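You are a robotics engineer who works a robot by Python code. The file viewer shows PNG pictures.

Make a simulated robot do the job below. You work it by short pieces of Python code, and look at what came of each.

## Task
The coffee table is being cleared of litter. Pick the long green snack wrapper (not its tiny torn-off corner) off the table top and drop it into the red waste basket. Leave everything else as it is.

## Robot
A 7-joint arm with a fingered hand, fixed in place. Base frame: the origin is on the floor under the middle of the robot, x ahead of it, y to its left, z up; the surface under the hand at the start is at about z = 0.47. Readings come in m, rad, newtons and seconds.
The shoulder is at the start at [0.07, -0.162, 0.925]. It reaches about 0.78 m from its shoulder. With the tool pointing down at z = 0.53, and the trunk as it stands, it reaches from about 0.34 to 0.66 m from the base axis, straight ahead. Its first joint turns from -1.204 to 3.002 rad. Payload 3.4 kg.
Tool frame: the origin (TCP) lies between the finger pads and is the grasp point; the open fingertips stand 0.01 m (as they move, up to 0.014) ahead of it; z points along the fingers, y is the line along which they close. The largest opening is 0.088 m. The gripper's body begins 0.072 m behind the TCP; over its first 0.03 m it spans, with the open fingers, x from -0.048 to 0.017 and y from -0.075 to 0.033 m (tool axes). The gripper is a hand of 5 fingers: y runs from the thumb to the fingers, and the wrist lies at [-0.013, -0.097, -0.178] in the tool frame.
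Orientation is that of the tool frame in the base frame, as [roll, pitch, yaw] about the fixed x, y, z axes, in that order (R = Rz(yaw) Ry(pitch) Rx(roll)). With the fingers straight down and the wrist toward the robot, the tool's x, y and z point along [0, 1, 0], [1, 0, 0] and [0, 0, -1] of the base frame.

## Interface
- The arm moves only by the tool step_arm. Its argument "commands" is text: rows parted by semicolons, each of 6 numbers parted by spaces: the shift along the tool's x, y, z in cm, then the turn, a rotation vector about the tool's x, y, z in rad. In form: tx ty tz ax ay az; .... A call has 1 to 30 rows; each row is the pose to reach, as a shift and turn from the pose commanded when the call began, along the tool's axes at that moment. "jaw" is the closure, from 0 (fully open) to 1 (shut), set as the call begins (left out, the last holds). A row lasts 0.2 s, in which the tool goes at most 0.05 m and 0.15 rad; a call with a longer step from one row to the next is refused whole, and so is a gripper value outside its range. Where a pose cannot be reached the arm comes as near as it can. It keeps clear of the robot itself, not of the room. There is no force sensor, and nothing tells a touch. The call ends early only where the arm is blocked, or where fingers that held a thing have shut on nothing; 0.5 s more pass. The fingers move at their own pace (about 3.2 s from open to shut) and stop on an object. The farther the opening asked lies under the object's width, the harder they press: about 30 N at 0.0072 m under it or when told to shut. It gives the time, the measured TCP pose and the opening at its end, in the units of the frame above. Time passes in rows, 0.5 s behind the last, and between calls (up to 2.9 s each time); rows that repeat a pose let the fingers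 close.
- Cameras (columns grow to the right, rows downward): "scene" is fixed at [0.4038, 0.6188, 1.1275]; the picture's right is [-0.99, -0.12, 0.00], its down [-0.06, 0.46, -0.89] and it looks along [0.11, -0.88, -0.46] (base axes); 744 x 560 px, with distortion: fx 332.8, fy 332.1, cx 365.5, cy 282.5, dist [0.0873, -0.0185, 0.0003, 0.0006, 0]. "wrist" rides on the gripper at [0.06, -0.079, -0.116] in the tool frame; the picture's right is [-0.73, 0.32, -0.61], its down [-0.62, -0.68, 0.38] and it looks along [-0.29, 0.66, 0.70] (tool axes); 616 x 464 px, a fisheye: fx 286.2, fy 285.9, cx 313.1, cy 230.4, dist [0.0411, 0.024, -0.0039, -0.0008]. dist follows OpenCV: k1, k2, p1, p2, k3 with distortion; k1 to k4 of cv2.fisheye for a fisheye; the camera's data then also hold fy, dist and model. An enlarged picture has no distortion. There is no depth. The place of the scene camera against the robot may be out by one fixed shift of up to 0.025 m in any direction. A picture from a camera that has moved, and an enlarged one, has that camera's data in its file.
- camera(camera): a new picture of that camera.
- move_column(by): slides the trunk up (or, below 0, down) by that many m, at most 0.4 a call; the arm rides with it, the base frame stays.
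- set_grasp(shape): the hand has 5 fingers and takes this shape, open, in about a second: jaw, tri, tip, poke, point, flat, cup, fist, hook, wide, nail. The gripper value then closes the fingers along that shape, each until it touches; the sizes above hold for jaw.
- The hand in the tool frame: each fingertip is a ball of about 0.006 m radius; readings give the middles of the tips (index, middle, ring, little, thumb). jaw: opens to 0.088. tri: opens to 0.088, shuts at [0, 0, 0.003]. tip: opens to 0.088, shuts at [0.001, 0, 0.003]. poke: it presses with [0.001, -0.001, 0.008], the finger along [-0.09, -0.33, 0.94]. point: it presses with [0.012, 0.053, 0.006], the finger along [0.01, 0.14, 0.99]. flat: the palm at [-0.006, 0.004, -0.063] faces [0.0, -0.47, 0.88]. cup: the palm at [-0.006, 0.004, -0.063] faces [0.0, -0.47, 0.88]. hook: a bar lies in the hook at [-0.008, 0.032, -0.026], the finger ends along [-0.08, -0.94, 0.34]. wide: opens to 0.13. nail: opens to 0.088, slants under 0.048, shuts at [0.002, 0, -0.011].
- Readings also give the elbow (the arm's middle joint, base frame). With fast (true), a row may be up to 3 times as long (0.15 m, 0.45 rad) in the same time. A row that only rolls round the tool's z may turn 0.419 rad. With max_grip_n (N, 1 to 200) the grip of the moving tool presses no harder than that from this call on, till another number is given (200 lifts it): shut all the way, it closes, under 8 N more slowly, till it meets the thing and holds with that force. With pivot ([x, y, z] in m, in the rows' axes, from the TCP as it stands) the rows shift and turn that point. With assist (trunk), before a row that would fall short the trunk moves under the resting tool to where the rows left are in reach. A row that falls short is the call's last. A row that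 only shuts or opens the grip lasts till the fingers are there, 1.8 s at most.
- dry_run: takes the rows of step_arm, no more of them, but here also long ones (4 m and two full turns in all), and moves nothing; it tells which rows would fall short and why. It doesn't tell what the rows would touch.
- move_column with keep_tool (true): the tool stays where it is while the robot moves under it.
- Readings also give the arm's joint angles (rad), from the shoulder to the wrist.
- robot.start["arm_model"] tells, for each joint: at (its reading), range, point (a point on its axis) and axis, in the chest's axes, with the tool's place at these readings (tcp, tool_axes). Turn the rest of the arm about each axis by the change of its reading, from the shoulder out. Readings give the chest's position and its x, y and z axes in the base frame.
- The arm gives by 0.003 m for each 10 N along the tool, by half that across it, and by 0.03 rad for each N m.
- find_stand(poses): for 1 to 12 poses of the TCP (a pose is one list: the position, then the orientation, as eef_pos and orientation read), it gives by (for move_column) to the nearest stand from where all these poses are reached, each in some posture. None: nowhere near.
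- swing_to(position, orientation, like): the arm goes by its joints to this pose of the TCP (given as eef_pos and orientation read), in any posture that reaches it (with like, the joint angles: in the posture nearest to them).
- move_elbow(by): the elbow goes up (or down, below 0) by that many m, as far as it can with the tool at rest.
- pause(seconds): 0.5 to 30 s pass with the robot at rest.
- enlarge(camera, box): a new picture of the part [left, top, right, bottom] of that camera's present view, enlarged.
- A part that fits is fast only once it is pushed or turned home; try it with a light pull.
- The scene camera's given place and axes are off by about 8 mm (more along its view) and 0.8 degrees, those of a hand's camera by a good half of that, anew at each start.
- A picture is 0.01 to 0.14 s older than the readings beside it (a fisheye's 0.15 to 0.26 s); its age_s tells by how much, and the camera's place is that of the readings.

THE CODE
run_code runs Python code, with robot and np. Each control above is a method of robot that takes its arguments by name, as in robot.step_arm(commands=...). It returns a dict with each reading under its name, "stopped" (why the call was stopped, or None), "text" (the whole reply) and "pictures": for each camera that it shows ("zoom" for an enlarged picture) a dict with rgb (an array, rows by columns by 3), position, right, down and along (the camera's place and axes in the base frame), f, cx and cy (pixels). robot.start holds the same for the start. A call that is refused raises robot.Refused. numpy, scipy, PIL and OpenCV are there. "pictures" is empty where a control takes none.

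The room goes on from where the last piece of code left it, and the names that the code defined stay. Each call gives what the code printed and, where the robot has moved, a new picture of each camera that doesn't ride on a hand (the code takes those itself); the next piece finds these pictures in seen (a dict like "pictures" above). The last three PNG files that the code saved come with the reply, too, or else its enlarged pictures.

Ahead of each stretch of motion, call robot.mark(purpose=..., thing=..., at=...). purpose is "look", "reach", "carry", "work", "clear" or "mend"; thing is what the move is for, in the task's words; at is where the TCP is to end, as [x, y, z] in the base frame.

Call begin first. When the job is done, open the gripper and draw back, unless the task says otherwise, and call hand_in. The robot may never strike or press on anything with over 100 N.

Request:
begin()

```text
The code runs in /workdir/runs/start0.
clock: 0.0
eef_pos: [0.5353, -0.111, 0.9304]
orientation: [-3.141, -0.002, 1.57]
finger_gap: 0.0876
shape: jaw
fingertips: [[0.0052, 0.0484, 0.003], [-0.0089, 0.0499, 0.0027], [-0.0227, 0.0496, 0.0001], [-0.0359, 0.0479, -0.0158], [0.0, -0.0504, 0.0013]]
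joint angles: [2.108, 0.681, -1.681, 1.735, -1.686, 1.41, -2.072]
elbow: [0.2916, -0.3345, 1.0571]
trunk travel left (down, up): [-0.412, 0.528]
chest position: [0.0017, -0.0012, 0.9263]
chest axes: [[1.0, 0.0002, -0.0009], [-0.0002, 1.0, 0.0015], [0.0009, -0.0015, 1.0]]
at 0 s; pictures: scene
```

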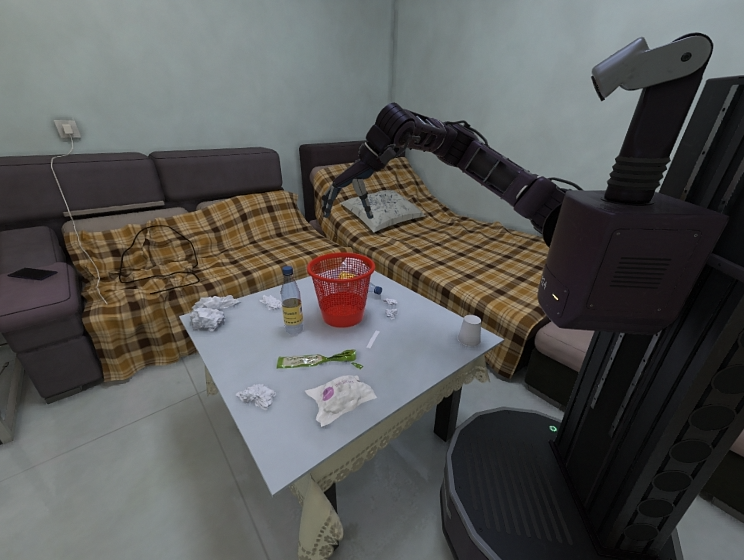

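```python
from PIL import Image
print({k:v for k,v in robot.start.items() if k not in('pictures',)})
z1=robot.enlarge(camera="scene",box=[260,325,380,400])
z2=robot.enlarge(camera="scene",box=[240,230,440,380])
w=robot.camera(camera="wrist")
for n,p in (('z1',z1['pictures']['zoom']),('z2',z2['pictures']['zoom']),('w',w['pictures']['wrist'])):
    Image.fromarray(p['rgb']).save(n+'.png'); print({k:v for k,v in p.items() if k!='rgb'},p['rgb'].shape)
print({k:v for k,v in robot.start['pictures']['scene'].items() if k!='rgb'})
```

```text
{'stopped': None, 'text': 'clock: 0.0\neef_pos: [0.5353, -0.111, 0.9304]\norientation: [-3.141, -0.002, 1.57]\nfinger_gap: 0.0876\nshape: jaw\nfingertips: [[0.0052, 0.0484, 0.003], [-0.0089, 0.0499, 0.0027], [-0.0227, 0.0496, 0.0001], [-0.0359, 0.0479, -0.0158], [0.0, -0.0504, 0.0013]]\njoint angles: [2.108, 0.681, -1.681, 1.735, -1.686, 1.41, -2.072]\nelbow: [0.2916, -0.3345, 1.0571]\ntrunk travel left (down, up): [-0.412, 0.528]\nchest position: [0.0017, -0.0012, 0.9263]\nchest axes: [[1.0, 0.0002, -0.0009], [-0.0002, 1.0, 0.0015], [0.0009, -0.0015, 1.0]]', 'clock': 0.0, 'eef_pos': [0.5353, -0.111, 0.9304], 'orientation': [-3.141, -0.002, 1.57], 'finger_gap': 0.0876, 'shape': 'jaw', 'fingertips': [[0.0052, 0.0484, 0.003], [-0.0089, 0.0499, 0.0027], [-0.0227, 0.0496, 0.0001], [-0.0359, 0.0479, -0.0158], [0.0, -0.0504, 0.0013]], 'joint angles': [2.108, 0.681, -1.681, 1.735, -1.686, 1.41, -2.072], 'elbow': [0.2916, -0.3345, 1.0571], 'trunk travel left (down, up)': [-0.412, 0.528], 'chest position': [0.0017, -0.0012, 0.9263], 'chest axes': [[1.0, 0.0002, -0.0009], [-0.0002, 1.0, 0.0015], [0.0009, -0.0015, 1.0]], 'arm_model': {'at': [2.10818, 0.68033, -1.68058, 1.73503, -1.68512, 1.4104, -2.07205], 'range': [[-1.15192, 2.96706], [-0.40143, 2.56563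], [-2.56563, 2.56563], [0.03491, 2.51327], [-2.86234, 2.86234], [-1.41372, 1.41372], [-3.00197, 3.00197]], 'point': [[0.0692, -0.0937, 0.0002], [0.0692, -0.1602, 0.0003], [0.1311, -0.2185, 0.0373], [0.2923, -0.3323, 0.1302], [0.3536, -0.2741, 0.1555], [0.4381, -0.1205, 0.1834], [0.4713, -0.1206, 0.1395]], 'axis': [[0.0, -1.0, 0.0015], [0.5127, -0.0013, -0.8586], [0.6674, -0.6285, 0.3995], [-0.4504, 0.0866, 0.8886], [0.4759, 0.8654, 0.1569], [-0.6991, 0.4805, -0.5296], [0.6028, -0.0024, -0.7979]], 'slides': [False, False, False, False, False, False, False], 'tcp': [0.5352, -0.1084, 0.0057], 'tool_axes': [[0.0014, 1.0, -0.0019], [1.0, -0.0014, 0.0012], [0.0012, -0.0019, -1.0]]}}
{'position': array([0.4038, 0.6188, 1.1275]), 'right': array([-0.9929, -0.1187,  0.    ]), 'down': array([-0.055 ,  0.4597, -0.8864]), 'along': array([ 0.1052, -0.8801, -0.463 ]), 'f': 2079.5, 'cx': 653.2, 'cy': -213.6, 'age_s': 0.045} (564, 744, 3)
{'position': array([0.4038, 0.6188, 1.1275]), 'right': array([-0.9929, -0.1187,  0.    ]), 'down': array([-0.055 ,  0.4597, -0.8864]), 'along': array([ 0.1052, -0.8801, -0.463 ]), 'f': 1249.0, 'cx': 465.6, 'cy': 198.7, 'age_s': 0.045} (564, 744, 3)
{'position': array([ 0.4584, -0.0503,  1.0466]), 'right': array([ 0.3223, -0.7266,  0.6067]), 'down': array([-0.6829, -0.6223, -0.3826]), 'along': array([ 0.6556, -0.2911, -0.6968]), 'f': 286.2, 'cx': 313.1, 'cy': 230.4, 'fy': 285.9, 'dist': array([ 0.0411,  0.024 , -0.0039, -0.0008]), 'model': 'fisheye', 'age_s': 0.183} (464, 616, 3)
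{'position': array([0.4038, 0.6188, 1.1275]), 'right': array([-0.9929, -0.1187,  0.    ]), 'down': array([-0.055 ,  0.4597, -0.8864]), 'along': array([ 0.1052, -0.8801, -0.463 ]), 'f': 332.8, 'cx': 365.5, 'cy': 282.5, 'fy': 332.1, 'dist': array([ 0.0873, -0.0185,  0.0003,  0.0006,  0.    ]), 'model': 'radial', 'age_s': 0.045}
at 0 s; pictures: z1.png, z2.png, w.png
```

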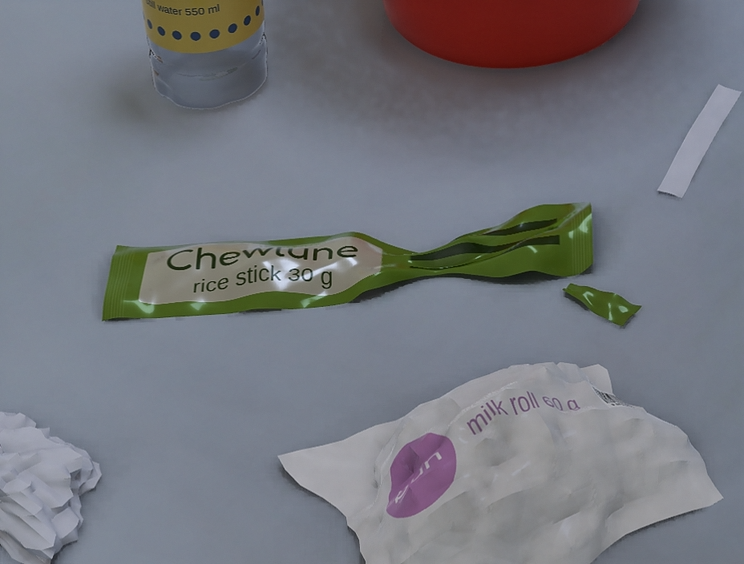

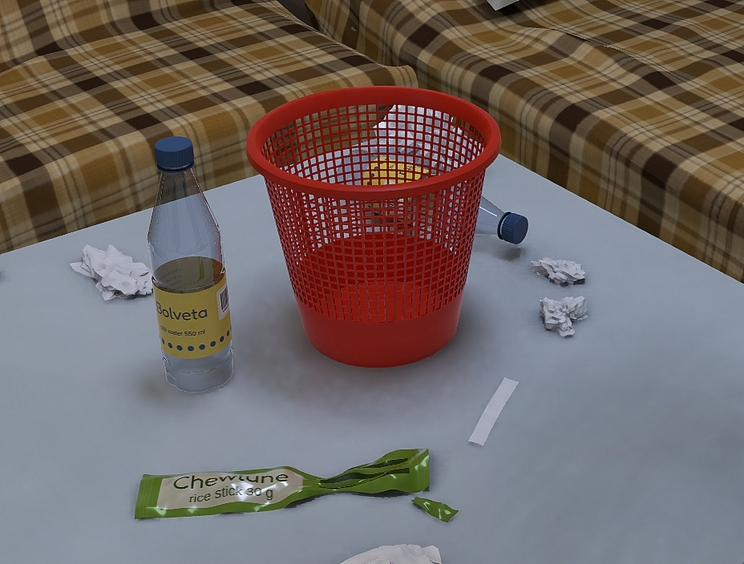

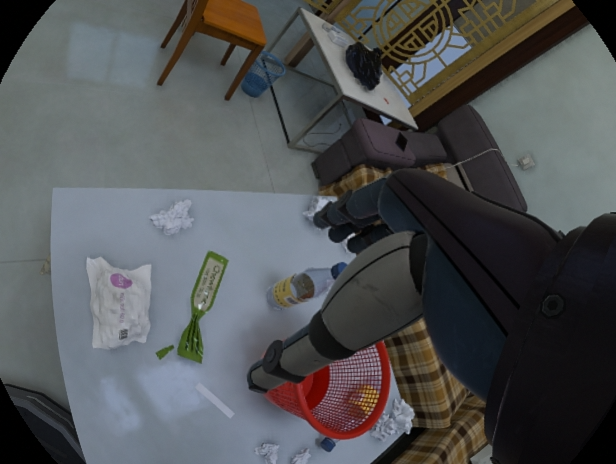

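```python
import cv2
from scipy.spatial.transform import Rotation as Rot
def ray(p,u,v):
    if 'dist' in p:
        K=np.array([[p['f'],0,p['cx']],[0,p['fy'],p['cy']],[0,0,1.]])
        pt=np.array([[[u,v]]],float)
        if p['model']=='fisheye': x,y=cv2.fisheye.undistortPoints(pt,K,np.array(p['dist'],float))[0,0]
        else: x,y=cv2.undistortPoints(pt,K,np.array(p['dist'],float))[0,0]
    else: x,y=(u-p['cx'])/p['f'],(v-p['cy'])/p['f']
    d=x*np.array(p['right'])+y*np.array(p['down'])+np.array(p['along'])
    return np.array(p['position']),d/np.linalg.norm(d)
def onz(p,u,v,z):
    o,d=ray(p,u,v); return o+d*(z-o[2])/d[2]
def tri(*rs):
    A=np.zeros((3,3));b=np.zeros(3)
    for o,d in rs:
        M=np.eye(3)-np.outer(d,d);A+=M;b+=M@o
    x=np.linalg.solve(A,b)
    return x,[float(np.linalg.norm(np.cross(x-o,d))) for o,d in rs]
np.set_printoptions(precision=4,suppress=True)
Z1=z1['pictures']['zoom'];Z2=z2['pictures']['zoom'];W0=w['pictures']['wrist']
Z3=robot.enlarge(camera="wrist",box=[120,240,290,380])['pictures']['zoom']
Z4=robot.enlarge(camera="wrist",box=[240,310,430,460])['pictures']['zoom']
Z5=robot.enlarge(camera="scene",box=[305,340,370,380])['pictures']['zoom']
for n,p in (('z3',Z3),('z4',Z4),('z5',Z5)):
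    Image.fromarray(p['rgb']).save(n+'.png'); print({k:v for k,v in p.items() if k!='rgb'},p['rgb'].shape)
```

```text
{'position': array([ 0.4584, -0.0503,  1.0466]), 'right': array([ 0.3223, -0.7266,  0.6067]), 'down': array([-0.6829, -0.6223, -0.3826]), 'along': array([ 0.6556, -0.2911, -0.6968]), 'f': 798.8, 'cx': 680.4, 'cy': 30.5, 'age_s': 0.183} (616, 616, 3)
{'position': array([ 0.4584, -0.0503,  1.0466]), 'right': array([ 0.3223, -0.7266,  0.6067]), 'down': array([-0.6829, -0.6223, -0.3826]), 'along': array([ 0.6556, -0.2911, -0.6968]), 'f': 723.4, 'cx': 231.5, 'cy': -173.2, 'age_s': 0.183} (616, 616, 3)
{'position': array([0.4038, 0.6188, 1.1275]), 'right': array([-0.9929, -0.1187,  0.    ]), 'down': array([-0.055 ,  0.4597, -0.8864]), 'along': array([ 0.1052, -0.8801, -0.463 ]), 'f': 3829.0, 'cx': 692.4, 'cy': -605.7, 'age_s': 0.045} (564, 744, 3)
at 0 s; pictures: z3.png, z4.png, z5.png
```

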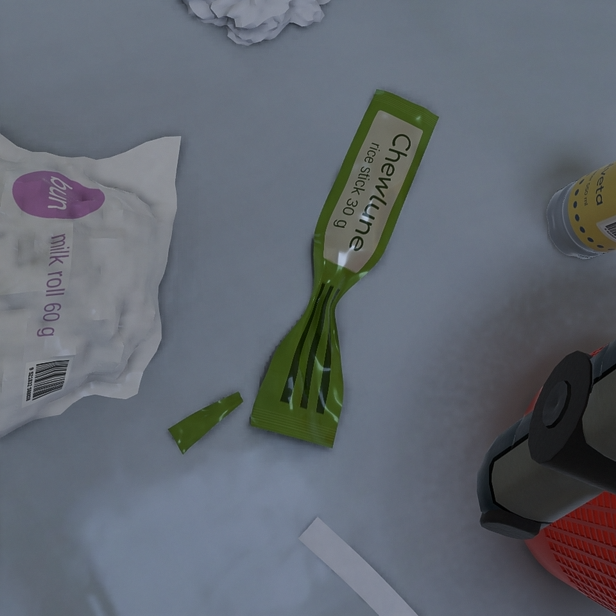

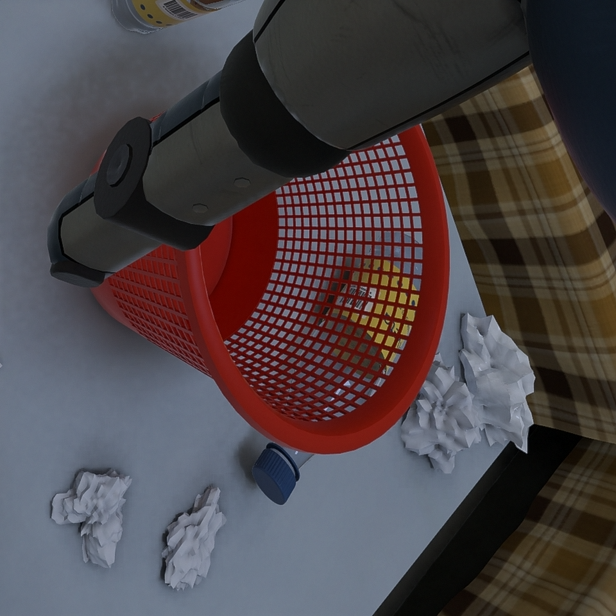

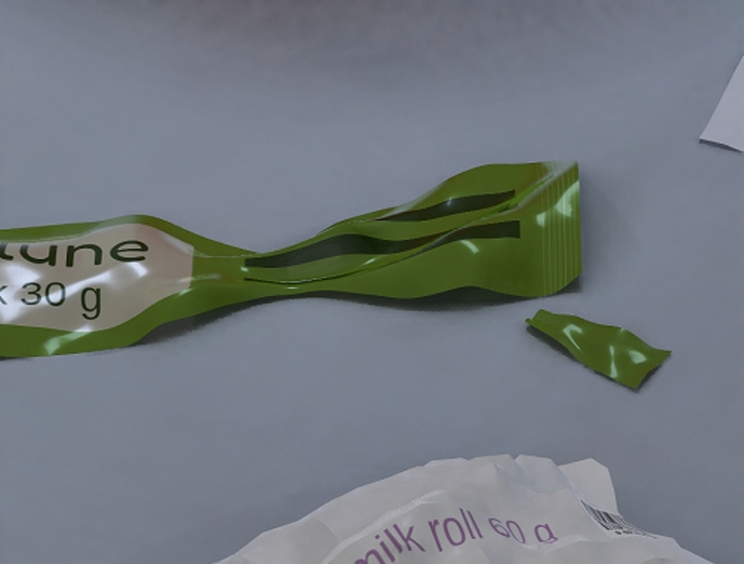

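```python
pairs={'far end +y':((103,320),(377,89)),'far end -y':((117,245),(438,117)),
'near end +y':((592,272),(249,424)),'near end -y':((591,203),(333,448)),
'strip a':((657,191),(317,516)),'strip b':((682,197),(299,538)),
'corner1':((622,327),(167,430)),'corner2':((641,307),(184,454)),'corner3':((564,291),(241,394)),
'bun corner':((278,456),(181,136)),'neck stripe':((411,262),(329,284)),'label end':((382,262),(340,267))}
for k,(a,b) in pairs.items():
    x,e=tri(ray(Z1,*a),ray(Z3,*b)); print(k,x,np.array(e),onz(Z1,*a,0.47),onz(Z3,*b,0.47))
```

```text
far end +y [ 0.7494 -0.0873  0.4621] [0.0041 0.0041] [ 0.7407 -0.0771  0.47  ] [ 0.75   -0.0869  0.47  ]
far end -y [ 0.7599 -0.1373  0.4637] [0.0037 0.0037] [ 0.7524 -0.1282  0.47  ] [ 0.7609 -0.1366  0.47  ]
near end +y [ 0.5271 -0.15    0.458 ] [0.0018 0.0018] [ 0.5231 -0.1361  0.47  ] [ 0.5274 -0.1479  0.47  ]
near end -y [ 0.5363 -0.2031  0.4566] [0.0027 0.0027] [ 0.531  -0.1864  0.47  ] [ 0.5371 -0.1995  0.47  ]
strip a [ 0.503  -0.2162  0.4566] [0.0014 0.0014] [ 0.4997 -0.1995  0.47  ] [ 0.5033 -0.2124  0.47  ]
strip b [ 0.4898 -0.2134  0.4562] [0.0012 0.0012] [ 0.4868 -0.1963  0.47  ] [ 0.4902 -0.2095  0.47  ]
corner1 [ 0.5067 -0.1126  0.4592] [0.0009 0.0009] [ 0.5041 -0.1007  0.47  ] [ 0.5066 -0.1114  0.47  ]
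corner2 [ 0.5002 -0.1285  0.4578] [0.0013 0.0013] [ 0.4972 -0.1149  0.47  ] [ 0.5005 -0.1269  0.47  ]
corner3 [ 0.5385 -0.1358  0.4575] [0.0018 0.0018] [ 0.5342 -0.1215  0.47  ] [ 0.5386 -0.1339  0.47  ]
bun corner [ 0.6423 -0.0088  0.4674] [0.0031 0.0031] [ 0.638  -0.0055  0.47  ] [ 0.6446 -0.0089  0.47  ]
neck stripe [ 0.6148 -0.1411  0.4636] [0.0031 0.0031] [ 0.6095 -0.1329  0.47  ] [ 0.6163 -0.1401  0.47  ]
label end [ 0.6285 -0.1409  0.4622] [0.0026 0.0026] [ 0.6232 -0.1313  0.47  ] [ 0.6289 -0.1397  0.47  ]
at 0 s; pictures: none, as the robot has not moved
```

```python
from scipy.optimize import least_squares
def proj(p,X):
    X=np.atleast_2d(X)-np.array(p['position'])
    c=np.stack([X@np.array(p['right']),X@np.array(p['down']),X@np.array(p['along'])],1)
    if 'dist' in p:
        K=np.array([[p['f'],0,p['cx']],[0,p['fy'],p['cy']],[0,0,1.]])
        if p['model']=='fisheye': return cv2.fisheye.projectPoints(c[None],np.zeros(3),np.zeros(3),K,np.array(p['dist'],float))[0][0]
        return cv2.projectPoints(c,np.zeros(3),np.zeros(3),K,np.array(p['dist'],float))[0][:,0]
    return np.stack([p['cx']+p['f']*c[:,0]/c[:,2],p['cy']+p['f']*c[:,1]/c[:,2]],1)
rimS=[(247,145),(262,118),(300,98),(370,86),(440,93),(485,113),(501,140),(480,170),(430,190),(370,196),(310,191),(265,172)]
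rimW=[(424,130),(444,200),(450,270),(440,340),(410,405),(370,442),(325,453),(280,442),(240,410)]
def res(q):
    r=[]
    for p,L in((Z2,rimS),(Z4,rimW)):
        for u in L:
            x=onz(p,*u,q[2]); r.append(np.hypot(x[0]-q[0],x[1]-q[1])-q[3])
    return r
s=least_squares(res,[0.57,-0.36,0.66,0.11]);print('rim',s.x,np.array(s.fun))
print('basket base front',onz(Z2,378,367,0.458))
print('bottle base',onz(Z2,199,372,0.458),'cap',tri(ray(Z2,174,148),ray(W0,340,270)))
def Rof(o): return Rot.from_euler('xyz',o)
def Rdown(yawdeg): # direction of tool y in the base plane
    a=np.radians(yawdeg); y=np.array([np.cos(a),np.sin(a),0]); z=np.array([0,0,-1.]); return Rot.from_matrix(np.stack([np.cross(y,z),y,z],1))
cur=robot.start
def rows(poses,st):
    p0=np.array(st['eef_pos']);R0=Rof(st['orientation'])
    out=[]
    for p,R in poses:
        t=R0.inv().apply(np.array(p)-p0)*100; r=(R0.inv()*R).as_rotvec()
        out.append(' '.join('%.4f'%v for v in (*t,*r)))
    return '; '.join(out)
for yaw in(-73,107):
    R=Rdown(yaw)
    d=robot.dry_run(commands=rows([([0.616,-0.14,0.62],R),([0.616,-0.14,0.47],R)],cur)); print(yaw,d['text'])
    print(robot.find_stand(poses=[[0.616,-0.14,0.47,*R.as_euler('xyz')],[0.616,-0.14,0.8,*R.as_euler('xyz')],[0.57,-0.36,0.76,*R.as_euler('xyz')]])['text'])
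```

```text
rim [ 0.6149 -0.4131  0.6443  0.1187] [-0.0051 -0.0038 -0.0003  0.003   0.0014 -0.0001  0.0013  0.0034  0.0041
  0.0013  0.0005 -0.0037  0.008   0.0027  0.0006 -0.0016 -0.0034 -0.0038
 -0.0035 -0.0015  0.0008]
basket base front [ 0.5963 -0.3121  0.458 ]
bottle base [ 0.7574 -0.2849  0.458 ] cap (array([ 0.7562, -0.2778,  0.6908]), [0.004286717597984672, 0.004286717597984553])
-73 would fall short: row 2 (row 2: the arm is stretched; short by 0.033 m and 0.0 rad; the last pose is in reach with the trunk moved by -0.05 m; with assist the robot looks for a place from which the rows are in reach)
fingertips at the last pose, as now bent (base frame): [[0.636, -0.186, 0.468], [0.623, -0.191, 0.467], [0.61, -0.195, 0.47], [0.597, -0.197, 0.486], [0.603, -0.092, 0.469]]
by: None
107 would fall short: row 1, 2 (row 1: joint 7 at its end (1 is at the shoulder); short by 0.2 m and 1.169 rad; no clear posture reaches the last pose from here; with assist the robot looks for a place from which the rows are in reach)
fingertips at the last pose, as now bent (base frame): [[0.598, -0.095, 0.468], [0.611, -0.09, 0.467], [0.625, -0.086, 0.47], [0.638, -0.084, 0.486], [0.632, -0.188, 0.469]]
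by: None
at 0 s; pictures: scene
```

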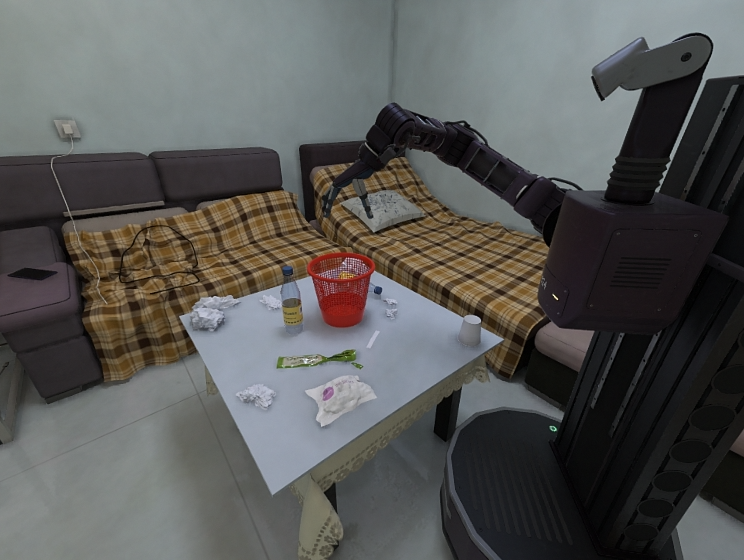

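```python
Z6=robot.enlarge(camera="wrist",box=[170,290,226,346])['pictures']['zoom']
Z7=robot.enlarge(camera="scene",box=[310,346,346,373])['pictures']['zoom']
def bright(a,g=0.7): return (255*(a/255.)**g).astype(np.uint8)
for n,p in (('z6',Z6),('z7',Z7)):
    Image.fromarray(bright(p['rgb'])).save(n+'.png'); print({k:v for k,v in p.items() if k!='rgb'},p['rgb'].shape)
S0=robot.start['pictures']['scene']
for u in [(503,339),(272,494),(180,317),(470,343)]: print(onz(S0,*u,0.458))
for u in [(558,328),(540,300),(660,335)]:
    o,d=ray(S0,*u); print([o+d*(y-o[1])/d[1] for y in (0.1,-0.1)])
```

```text
{'position': array([ 0.4584, -0.0503,  1.0466]), 'right': array([ 0.3223, -0.7266,  0.6067]), 'down': array([-0.6829, -0.6223, -0.3826]), 'along': array([ 0.6556, -0.2911, -0.6968]), 'f': 2297.9, 'cx': 1323.7, 'cy': -468.9, 'age_s': 0.183} (616, 616, 3)
{'position': array([0.4038, 0.6188, 1.1275]), 'right': array([-0.9929, -0.1187,  0.    ]), 'down': array([-0.055 ,  0.4597, -0.8864]), 'along': array([ 0.1052, -0.8801, -0.463 ]), 'f': 5532.1, 'cx': 992.1, 'cy': -992.3, 'age_s': 0.045} (564, 744, 3)
[ 0.0672 -0.3137  0.458 ]
[0.6303 0.2433 0.458 ]
[ 1.179  -0.3124  0.458 ]
[ 0.1749 -0.2782  0.458 ]
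[array([0.1339, 0.1   , 0.7871]), array([ 0.0299, -0.1   ,  0.6559])]
[array([0.1738, 0.1   , 0.8398]), array([ 0.0852, -0.1   ,  0.7289])]
[array([-0.0152,  0.1   ,  0.7882]), array([-0.1768, -0.1   ,  0.6574])]
at 0 s; pictures: z6.png, z7.png
```

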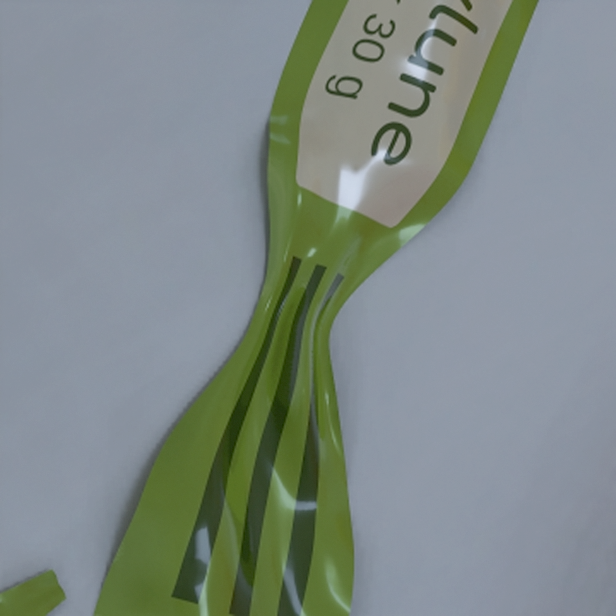

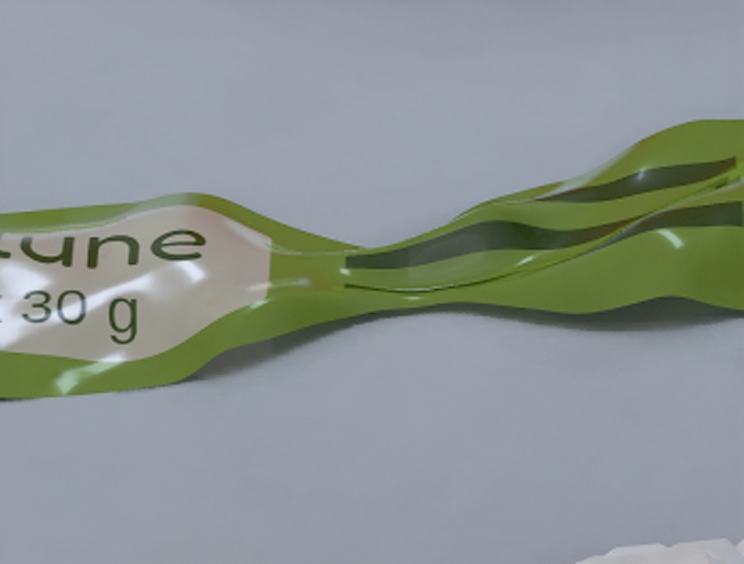

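```python
for k,(a,b) in {'stripe1':((346,286),(296,258)),'stripe2':((346,263),(320,266)),'stripe3':((346,250),(340,275)),'lab+':((268,303),(297,183)),'lab-':((271,238),(393,227)),'neck+':((410,306),(257,300)),'neck-':((380,246),(333,318)),'e':((182,243),(392,143)),'g':((122,313),(346,87))}.items():
    x,e=tri(ray(Z7,*a),ray(Z6,*b)); print(k,x,np.array(e))
print(onz(Z6,259,300,0.463),onz(Z6,331,325,0.463))
AM=robot.start['arm_model']
def fk(q):
    T=np.eye(4);pts=[]
    for i in range(7):
        a=np.array(AM['axis'][i]);a/=np.linalg.norm(a);p=np.array(AM['point'][i])
        pts.append(T[:3,:3]@p+T[:3,3])
        R=Rot.from_rotvec(a*(q[i]-AM['at'][i])).as_matrix();M=np.eye(4);M[:3,:3]=R;M[:3,3]=p-R@p;T=T@M
    return T[:3,:3]@np.array(AM['tcp'])+T[:3,3],Rot.from_matrix(T[:3,:3]@np.array(AM['tool_axes']).T),np.array(pts)
rg=np.array(AM['range'])
def ik(p,R,q0,chest):
    def f(q):
        a,b,_=fk(q); return np.r_[(a+chest-p)*10,(b*R.inv()).as_rotvec()*2,0.02*(q-q0)]
    s=least_squares(f,np.clip(q0,rg[:,0]+1e-3,rg[:,1]-1e-3),bounds=(rg[:,0],rg[:,1])); return s.x,np.linalg.norm(s.fun[:6])
def Rt(yaw,tilt): return Rdown(yaw)*Rot.from_rotvec([0,np.radians(tilt),0])
print(Rt(-73,50).as_matrix())
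for by in(-0.1,-0.15):
    ch=np.array([0.0017,-0.0012,0.9263+by]);q=np.array(AM['at'])
    for p,R in [([0.57,-0.12,0.72],Rt(-35,0)),([0.611,-0.143,0.6],Rt(-73,0)),([0.611,-0.143,0.47],Rt(-73,0)),([0.611,-0.143,0.6],Rt(-73,5)),([0.6,-0.2,0.75],Rt(-80,30)),([0.6,-0.41,0.76],Rt(-90,55)),([0.6,-0.41,0.68],Rt(-90,55))]:
        q,e=ik(np.array(p),R,q,ch);print(by,p,q,round(e,4),'elbow',fk(q)[2][3]+ch,'wrist',fk(q)[2][5]+ch)
```

```text
stripe1 [ 0.6138 -0.1376  0.4635] [0.0026 0.0026]
stripe2 [ 0.615  -0.1431  0.4639] [0.0026 0.0026]
stripe3 [ 0.6162 -0.1485  0.4623] [0.0025 0.0025]
lab+ [ 0.626  -0.1272  0.4674] [0.0033 0.0033]
lab- [ 0.6317 -0.1529  0.46  ] [0.0029 0.0029]
neck+ [ 0.6022 -0.136   0.4614] [0.0029 0.0029]
neck- [ 0.6097 -0.1532  0.4594] [0.0011 0.0011]
e [ 0.6448 -0.14    0.4686] [0.0032 0.0032]
g [ 0.6514 -0.1238  0.4654] [0.0028 0.0028]
[ 0.605  -0.1361  0.463 ] [ 0.6084 -0.1531  0.463 ]
[[ 0.6147  0.2924  0.7326]
 [ 0.1879 -0.9563  0.224 ]
 [ 0.766   0.     -0.6428]]
-0.1 [0.57, -0.12, 0.72] [ 2.0622  0.4774 -2.0419  1.6637 -1.7993  1.4137 -1.366 ] 0.0003 elbow [ 0.3291 -0.2805  0.9506] wrist [ 0.4835 -0.0748  0.8978]
-0.1 [0.611, -0.143, 0.6] [ 1.8223  0.1657 -2.3228  1.1235 -1.5689  1.4137 -0.9643] 0.0004 elbow [ 0.3742 -0.1917  0.8847] wrist [ 0.5706 -0.0541  0.7778]
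-0.1 [0.611, -0.143, 0.47] [ 1.5165  0.0728 -2.3812  0.8682 -1.6515  1.2544 -0.9322] 0.0002 elbow [ 0.3789 -0.1642  0.7895] wrist [ 0.5706 -0.0541  0.6478]
-0.1 [0.611, -0.143, 0.6] [ 1.8525  0.2036 -2.3336  1.2363 -1.6272  1.3544 -0.8373] 0.0002 elbow [ 0.371  -0.2035  0.8933] wrist [ 0.5559 -0.0586  0.776 ]
-0.1 [0.6, -0.2, 0.75] [ 2.2244  0.5093 -2.3074  1.693  -1.8359  1.3742 -0.4584] 0.0003 elbow [ 0.3047 -0.2933  0.9821] wrist [ 0.4849 -0.122   0.8977]
-0.1 [0.6, -0.41, 0.76] [ 2.2643  1.0429 -2.4406  1.7716 -2.4499  1.1856 -0.254 ] 0.0003 elbow [ 0.2167 -0.4189  0.92  ] wrist [ 0.4472 -0.3132  0.8517]
-0.1 [0.6, -0.41, 0.68] [ 2.0591  1.0251 -2.4597  1.757  -2.6233  1.146  -0.0435] 0.0001 elbow [ 0.2365 -0.416   0.89  ] wrist [ 0.4471 -0.3132  0.7717]
-0.15 [0.57, -0.12, 0.72] [ 2.1896  0.4481 -2.0771  1.6042 -1.6697  1.4137 -1.4554] 0.0003 elbow [ 0.3144 -0.2725  0.9336] wrist [ 0.4835 -0.0748  0.8978]
-0.15 [0.611, -0.143, 0.6] [ 1.957   0.1416 -2.3999  1.1417 -1.4352  1.4137 -1.0246] 0.0004 elbow [ 0.3646 -0.1857  0.8736] wrist [ 0.5706 -0.0541  0.7778]
-0.15 [0.611, -0.143, 0.47] [ 1.6799  0.0817 -2.4654  1.0086 -1.532   1.2564 -0.9201] 0.0001 elbow [ 0.3809 -0.1687  0.7885] wrist [ 0.5707 -0.0541  0.6478]
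-0.15 [0.611, -0.143, 0.6] [ 1.9917  0.1773 -2.4082  1.2545 -1.4899  1.3461 -0.9005] 0.0001 elbow [ 0.3601 -0.1969  0.8832] wrist [ 0.5559 -0.0586  0.776 ]
-0.15 [0.6, -0.2, 0.75] [ 2.3775  0.4422 -2.4048  1.6337 -1.6724  1.3149 -0.5597] 0.0003 elbow [ 0.2849 -0.2759  0.9699] wrist [ 0.4849 -0.122   0.8977]
-0.15 [0.6, -0.41, 0.76] [ 2.455   0.9693 -2.5656  1.7408 -2.3009  1.1453 -0.3166] 0.0004 elbow [ 0.2083 -0.4071  0.9071] wrist [ 0.4472 -0.3132  0.8517]
-0.15 [0.6, -0.41, 0.68] [ 2.259   0.994  -2.5656  1.7754 -2.4951  1.1296 -0.115 ] 0.0001 elbow [ 0.2262 -0.4117  0.8739] wrist [ 0.4471 -0.3132  0.7717]
at 0 s; pictures: none, as the robot has not moved
```

```python
from scipy.spatial.transform import Slerp
G=np.array([0.607,-0.144,0.46])
robot.mark(purpose="reach",thing="long green snack wrapper",at=G.tolist())
cur=robot.set_grasp(shape="nail");print(cur['text'])
cur=robot.move_column(by=-0.12);print(cur['text'])
def ease(t): return 0.5-0.5*np.cos(np.pi*t)
def line(st,p1,R1,n):
    p0=np.array(st['eef_pos']);R0=Rof(st['orientation']);sl=Slerp([0,1],Rot.concatenate([R0,R1]))
    return [(p0+(np.array(p1)-p0)*ease(i/n),sl(ease(i/n))) for i in range(1,n+1)]
P=line(cur,[0.607,-0.144,0.55],Rdown(-75),15)
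print(robot.dry_run(commands=rows(P,cur))['text'])
```

```text
clock: 0.9
eef_pos: [0.5349, -0.1112, 0.9309]
orientation: [-3.139, -0.002, 1.57]
finger_gap: 0.0879
shape: nail
fingertips: [[0.0, 0.0493, 0.0021], [-0.0075, -0.003, -0.0353], [-0.0208, -0.0067, -0.0415], [-0.0306, -0.0079, -0.0458], [0.0, -0.0504, 0.0013]]
joint angles: [2.108, 0.681, -1.679, 1.735, -1.682, 1.412, -2.072]
elbow: [0.2916, -0.3345, 1.0571]
trunk travel left (down, up): [-0.412, 0.528]
chest position: [0.0017, -0.0011, 0.9263]
chest axes: [[1.0, 0.0, -0.0008], [0.0, 1.0, 0.0015], [0.0008, -0.0015, 1.0]]
clock: 2.9
eef_pos: [0.5374, -0.1113, 0.8113]
orientation: [-3.139, -0.002, 1.572]
finger_gap: 0.0879
shape: nail
fingertips: [[0.0, 0.0493, 0.0021], [-0.0083, -0.003, -0.0396], [-0.0209, -0.0065, -0.046], [-0.0315, -0.0067, -0.0519], [0.0, -0.0504, 0.0013]]
joint angles: [2.11, 0.679, -1.677, 1.731, -1.681, 1.412, -2.075]
elbow: [0.2926, -0.332, 0.9341]
trunk travel left (down, up): [-0.292, 0.648]
chest position: [0.0013, -0.0013, 0.8055]
chest axes: [[1.0, 0.0, -0.0008], [0.0, 1.0, 0.0015], [0.0008, -0.0015, 1.0]]
every row is in reach
fingertips at the last pose, as now bent (base frame): [[0.619, -0.191, 0.547], [0.598, -0.143, 0.588], [0.584, -0.143, 0.595], [0.574, -0.145, 0.601], [0.593, -0.095, 0.548]]
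at 3 s; pictures: scene
```

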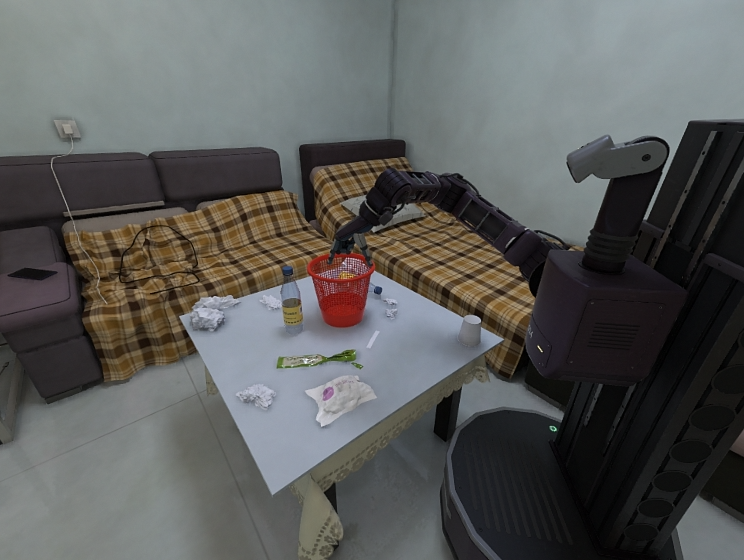

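```python
def wz(X,half,cam='wrist'):
    p=robot.camera(camera=cam)['pictures'][cam]
    u,v=proj(p,X)[0]
    return p,robot.enlarge(camera=cam,box=[int(u-half),int(v-half),int(u+half),int(v+half)])['pictures']['zoom']
W1,W1z=wz(G,60)
cur=robot.step_arm(commands=rows(P,cur),jaw=0.62);print(cur['text'])
W2,W2z=wz(G,80)
for n,p in (('a',W1z),('b',W2),('c',W2z)):
    Image.fromarray(bright(p['rgb'])).save(n+'.png')
```

```text
clock: 6.9
eef_pos: [0.6068, -0.1438, 0.5491]
orientation: [-3.141, -0.002, 0.261]
finger_gap: 0.0332
shape: nail
fingertips: [[0.0004, 0.0222, -0.0116], [-0.0079, -0.0026, -0.0397], [-0.0209, -0.0065, -0.046], [-0.0315, -0.0067, -0.0519], [0.0007, -0.023, -0.0129]]
joint angles: [1.765, 0.155, -2.332, 1.107, -1.587, 1.4, -0.906]
elbow: [0.3771, -0.1915, 0.8452]
joints allow a turn about the tool's z of: [0.175, -1.571]
trunk travel left (down, up): [-0.292, 0.648]
chest position: [0.0017, -0.001, 0.8059]
chest axes: [[1.0, 0.0, -0.0013], [0.0, 1.0, 0.0011], [0.0013, -0.0011, 1.0]]
at 7 s; pictures: scene, a.png, b.png, c.png
```

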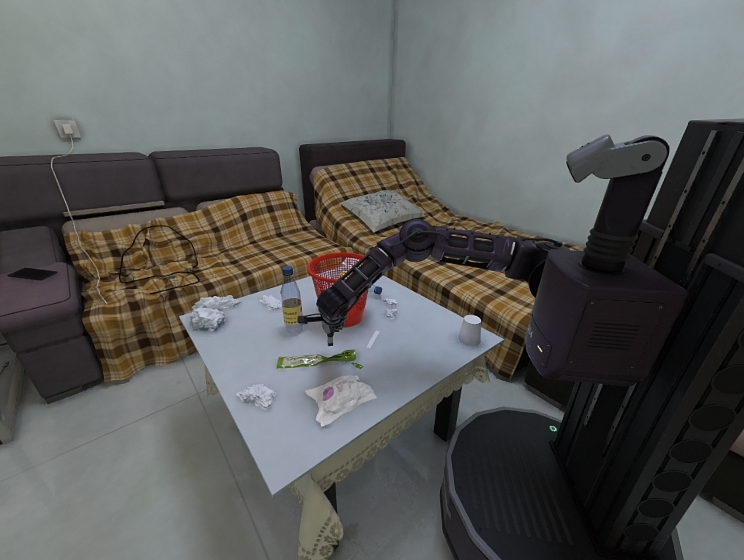

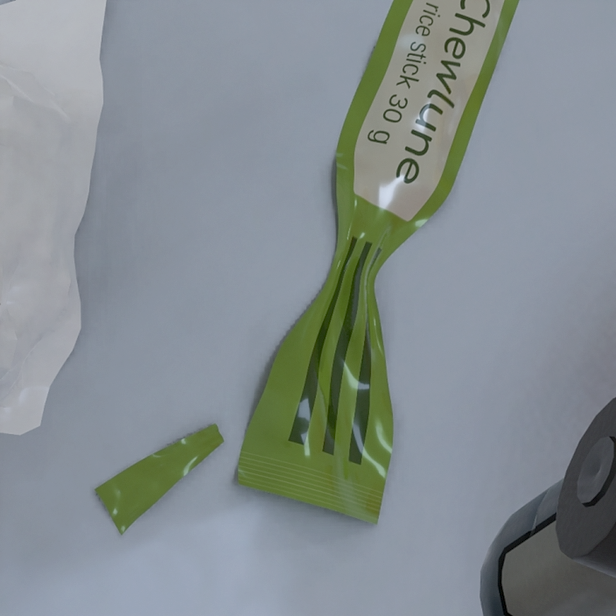

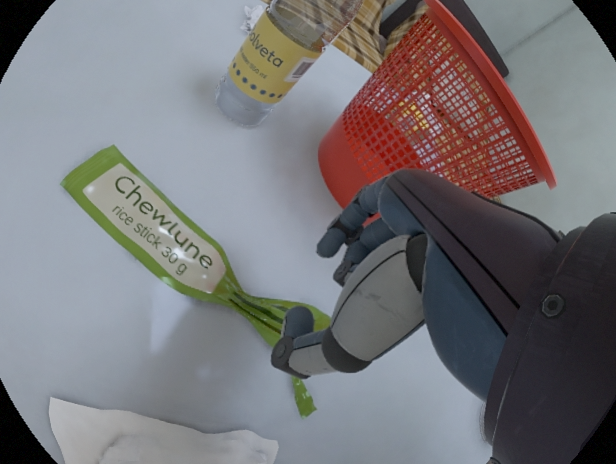

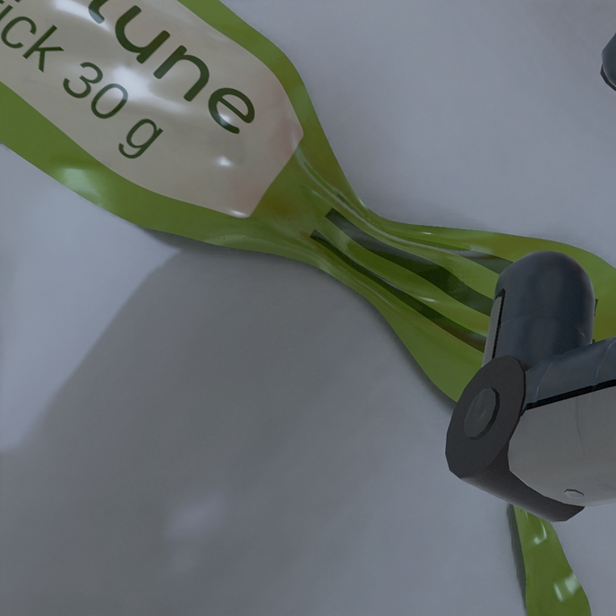

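```python
A=robot.enlarge(camera='wrist',box=[250,220,370,340])['pictures']['zoom']
B=robot.enlarge(camera='wrist',box=[45,130,245,330])['pictures']['zoom']
C=robot.enlarge(camera='scene',box=[295,315,375,375])['pictures']['zoom']
from PIL import ImageDraw
def tips(st): return np.array(st['eef_pos'])+Rof(st['orientation']).apply(np.array(st['fingertips']))
T2=tips(cur);st2=cur
for n,p in (('a',A),('b',B),('c',C)):
    im=Image.fromarray(bright(p['rgb']));d=ImageDraw.Draw(im)
    for X in T2[[0,4]]:
        u,v=proj(p,X)[0];r=p['f']*0.006/np.dot(X-p['position'],p['along']);d.ellipse([u-r,v-r,u+r,v+r],outline='red');print(n,u,v,r)
    im.save(n+'.png')
```

```text
a 427.11741353314096 122.42978912842193 52.79765775679592
a 298.4684923294992 468.364470636585 65.54613853075823
b 798.0753974432665 338.5635587367752 21.944204747171
b 744.6052552562866 482.34382859515534 27.242835107022383
c 290.132115384948 117.4169983692272 19.126390482486027
c 294.6668593370336 200.4138395155844 19.951815177416236
at 7 s; pictures: a.png, b.png, c.png
```

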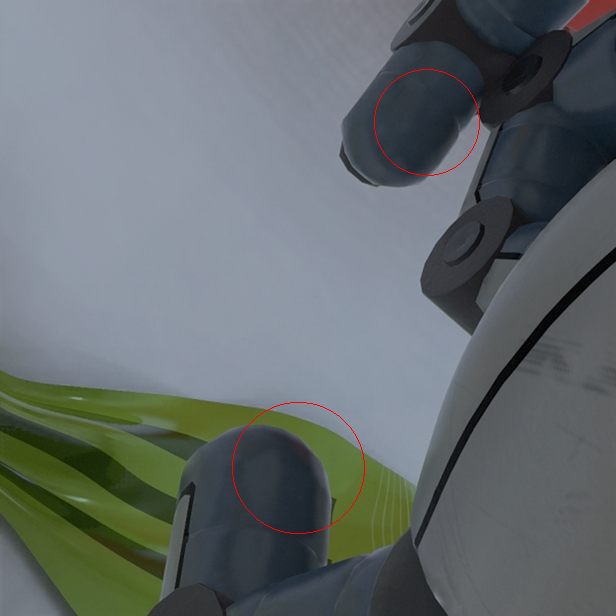

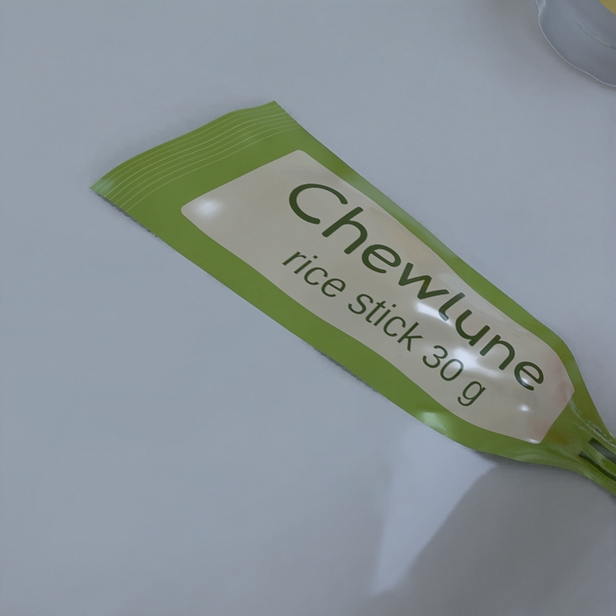

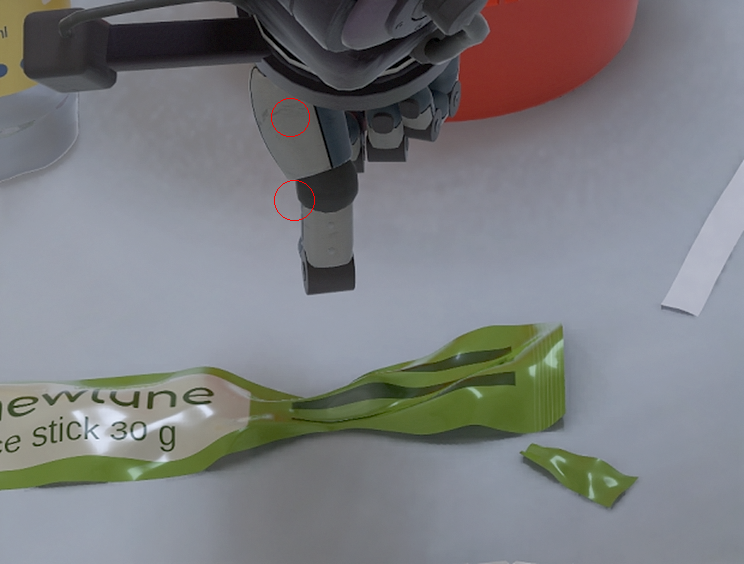

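```python
obs={
'far+':[(Z1,(103,320)),(Z3,(377,89)),(B,(90,188))],
'far-':[(Z1,(117,245)),(Z3,(438,117)),(B,(274,101))],
'near+':[(Z1,(592,272)),(Z3,(249,424)),(W1z,(237,483))],
'near-':[(Z1,(591,203)),(Z3,(333,448)),(W1z,(377,525))],
'stripa':[(Z1,(657,191)),(Z3,(317,516))],'stripb':[(Z1,(682,197)),(Z3,(299,538))],
'c1':[(Z1,(622,327)),(Z3,(167,430)),(W1z,(95,490)),(W2,(304,420))],
'c2':[(Z1,(641,307)),(Z3,(184,454)),(W1z,(122,535)),(W2,(316.5,409))],
'bun':[(Z1,(278,456)),(Z3,(181,136)),(W2,(50.5,397))],
's1':[(Z7,(346,286)),(Z6,(296,258)),(W1z,(355,238)),(W2z,(313,233))],
's2':[(Z7,(346,263)),(Z6,(320,266)),(W1z,(369,243)),(W2z,(329,213))],
'lab+':[(Z7,(268,303)),(Z6,(297,183)),(W1z,(355,193)),(W2z,(248,217))],
'lab-':[(Z7,(271,238)),(Z6,(393,227)),(W1z,(408,221)),(W2z,(303,134))],
'labfar+':[(Z1,(138,303)),(Z3,(379,110)),(B,(180,209))],
'labfar-':[(Z1,(149,253)),(Z3,(423,130)),(B,(301,149))],
}
fixed=[(A,(392,137),T2[0]),(A,(254,495),T2[4])]
def isscene(p): return abs(p['position'][1]-0.6188)<1e-3
def corr(p,q):
    e=q[6:12] if isscene(p) else q[:6]
    M=np.stack([p['right'],p['down'],p['along']],1);M2=M@Rot.from_rotvec(e[3:]).as_matrix()
    r=dict(p);r['position']=np.array(p['position'])+M@e[:3];r['right'],r['down'],r['along']=M2.T;return r
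def ba():
    ks=list(obs);x0=np.r_[np.zeros(12),np.concatenate([tri(*[ray(p,*u) for p,u in obs[k]])[0] for k in ks])]
    def f(q):
        r=[q[:3]/0.004,q[3:6]/0.007,q[6:9]/0.015,q[9:12]/0.012]
        for i,k in enumerate(ks):
            X=q[12+3*i:15+3*i]
            for p,u in obs[k]: r.append((proj(corr(p,q),X)[0]-u)/np.hypot(1.0,p['f']*0.001))
        for p,u,X in fixed: r.append((proj(corr(p,q),X)[0]-u)/(p['f']*0.006))
        return np.concatenate(r)
    s=least_squares(f,x0,x_scale=0.01);cov=np.linalg.inv(s.jac.T@s.jac);sd=np.sqrt(np.diag(cov))
    print(s.x[:12],'rms',np.sqrt(np.mean(s.fun**2)))
    out={}
    for i,k in enumerate(ks): out[k]=s.x[12+3*i:15+3*i];print(k,out[k],sd[12+3*i:15+3*i])
    return s.x,out
Q,PT=ba()
for z in (PT['s1'][2]-0.002,):
    print(onz(corr(W1z,Q),329,272,z),onz(corr(W1z,Q),374,285,z),onz(corr(Z6,Q),259,300,z),onz(corr(Z6,Q),331,325,z))
```

```text
[ 0.0029 -0.0012 -0.0005  0.0031  0.0093  0.0041 -0.0047 -0.0125 -0.0096
  0.0043 -0.0023  0.004 ] rms 0.3869046681831854
far+ [ 0.7555 -0.0903  0.4764] [0.0015 0.0013 0.0024]
far- [ 0.766  -0.1401  0.4788] [0.0017 0.0016 0.0025]
near+ [ 0.5335 -0.1508  0.4756] [0.0006 0.0009 0.0023]
near- [ 0.5426 -0.2014  0.4763] [0.0007 0.0011 0.0026]
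stripa [ 0.5091 -0.2144  0.4766] [0.0008 0.0014 0.0028]
stripb [ 0.4961 -0.2116  0.4761] [0.0008 0.0014 0.0029]
c1 [ 0.5132 -0.1138  0.4766] [0.0005 0.0007 0.0015]
c2 [ 0.5067 -0.1291  0.4747] [0.0005 0.0008 0.0015]
bun [ 0.6493 -0.0129  0.4805] [0.001  0.001  0.0019]
s1 [ 0.6198 -0.1391  0.4799] [0.0005 0.0007 0.0014]
s2 [ 0.6207 -0.1444  0.4808] [0.0005 0.0007 0.0014]
lab+ [ 0.6319 -0.129   0.4849] [0.0006 0.0007 0.0015]
lab- [ 0.6373 -0.1538  0.4771] [0.0006 0.0008 0.0015]
labfar+ [ 0.742  -0.1013  0.4787] [0.0014 0.0013 0.0024]
labfar- [ 0.7488 -0.1366  0.4788] [0.0015 0.0015 0.0025]
[ 0.6052 -0.1381  0.4779] [ 0.6099 -0.1551  0.4779] [ 0.6086 -0.138   0.4779] [ 0.6119 -0.1546  0.4779]
at 7 s; pictures: none, as the robot has not moved
```

```python
G=np.array([0.611,-0.1463,0.467])
robot.mark(purpose="reach",thing="long green snack wrapper",at=G.tolist())
cmd={'eef_pos':P[-1][0],'orientation':P[-1][1].as_euler('xyz')}
base={'eef_pos':(np.array(cur['eef_pos'])+cmd['eef_pos'])/2,'orientation':cur['orientation']}
P=line(base,G,Rdown(-75),8)
cur=robot.step_arm(commands=rows(P,base));print(cur['text'],cur['stopped'])
T3=tips(cur);print(T3)
W3,W3z=wz(T3[[0,4]].mean(0),70)
C=robot.enlarge(camera='scene',box=[295,325,375,385])['pictures']['zoom']
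for n,p in (('a',W3),('b',W3z),('c',C)):
    Image.fromarray(bright(p['rgb'])).save(n+'.png')
for k in('s1','s2','lab+','lab-'):print(k,proj(corr(W3z,Q),PT[k]))
```

```text
clock: 8.8
eef_pos: [0.6097, -0.1467, 0.4664]
orientation: [-3.141, 0.0, 0.261]
finger_gap: 0.0332
shape: nail
fingertips: [[0.0004, 0.0222, -0.0116], [-0.0079, -0.0026, -0.0397], [-0.0209, -0.0065, -0.046], [-0.0315, -0.0067, -0.0519], [0.0007, -0.023, -0.0129]]
joint angles: [1.559, 0.094, -2.358, 0.909, -1.646, 1.3, -0.913]
elbow: [0.3775, -0.1733, 0.7836]
joints allow a turn about the tool's z of: [0.175, -1.571]
trunk travel left (down, up): [-0.292, 0.648]
chest position: [0.0005, -0.0013, 0.8044]
chest axes: [[1.0, 0.0, -0.0013], [0.0, 1.0, 0.001], [0.0013, -0.001, 1.0]] None
[[ 0.6158 -0.1681  0.478 ]
 [ 0.6014 -0.1462  0.5061]
 [ 0.5878 -0.1458  0.5124]
 [ 0.5775 -0.1484  0.5183]
 [ 0.6044 -0.1243  0.4793]]
s1 [[199.0959 276.7134]]
s2 [[221.9779 241.7523]]
lab+ [[103.7798 236.1559]]
lab- [[160.3629 104.7005]]
at 9 s; pictures: scene, a.png, b.png, c.png
```

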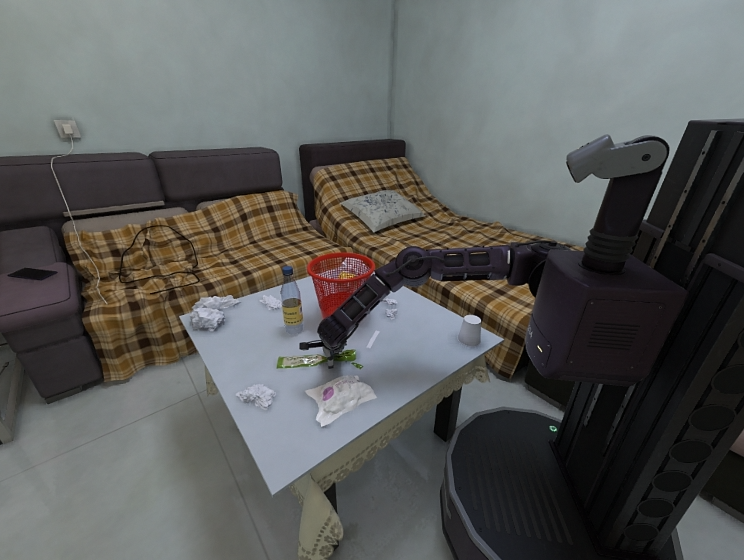

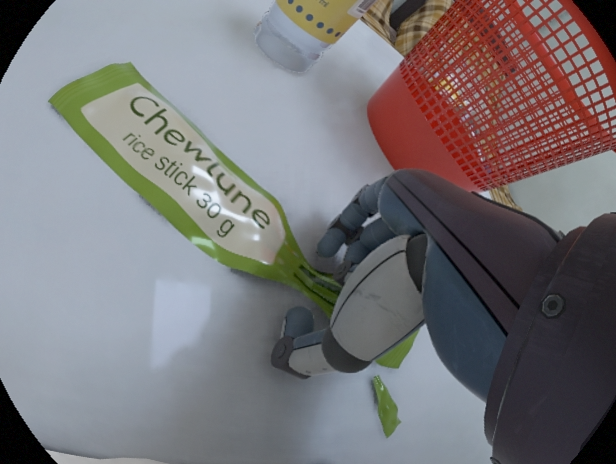

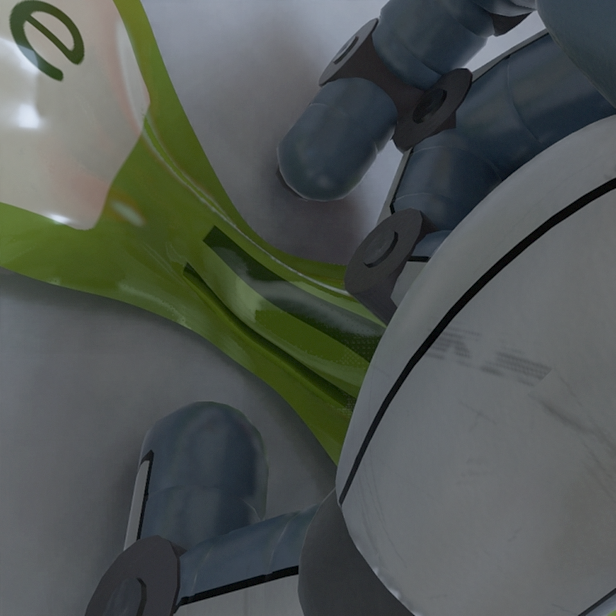

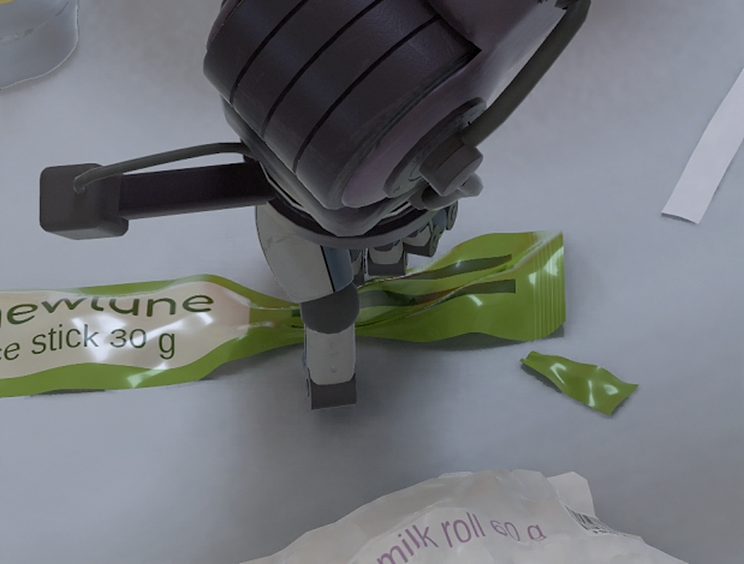

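```python
obs['s1'].append((W3z,(186,267)));obs['s2'].append((W3z,(210,233)));obs['lab+'].append((W3z,(93,229)));obs['lab-'].append((W3z,(150,103)))
obs['far+'].append((W3,(49,101)));obs['far-'].append((W3,(131,62.5)));obs['c1'].append((W3,(388,438)));obs['c2'].append((W3,(401,422)))
Q,PT=ba()
for p,u,X in fixed: print(proj(corr(p,Q),X),u)
```

```text
[ 0.0027 -0.0007 -0.0054  0.0058  0.0137  0.0121 -0.0028 -0.016  -0.0204
  0.0019 -0.0026  0.0102] rms 0.7273889168436755
far+ [ 0.7585 -0.0891  0.4768] [0.0011 0.0013 0.0017]
far- [ 0.769  -0.1399  0.4792] [0.0012 0.0015 0.0018]
near+ [ 0.5334 -0.1492  0.4752] [0.0006 0.0008 0.0023]
near- [ 0.5423 -0.2002  0.476 ] [0.0007 0.001  0.0026]
stripa [ 0.5089 -0.2124  0.4766] [0.0008 0.0014 0.0028]
stripb [ 0.4958 -0.2095  0.4762] [0.0008 0.0014 0.0028]
c1 [ 0.5132 -0.1118  0.4758] [0.0005 0.0007 0.0012]
c2 [ 0.5064 -0.1269  0.4747] [0.0005 0.0007 0.0013]
bun [ 0.6509 -0.0102  0.4817] [0.001  0.0009 0.0018]
s1 [ 0.6208 -0.1382  0.4794] [0.0005 0.0007 0.0012]
s2 [ 0.6217 -0.1435  0.4806] [0.0005 0.0007 0.0012]
lab+ [ 0.6329 -0.1278  0.4846] [0.0005 0.0007 0.0012]
lab- [ 0.6382 -0.1529  0.4768] [0.0005 0.0007 0.0012]
labfar+ [ 0.7446 -0.1     0.4794] [0.0013 0.0013 0.0022]
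labfar- [ 0.7514 -0.136   0.4795] [0.0014 0.0015 0.0024]
[[382.9077 133.1536]] (392, 137)
[[257.3562 468.4392]] (254, 495)
at 9 s; pictures: none, as the robot has not moved
```

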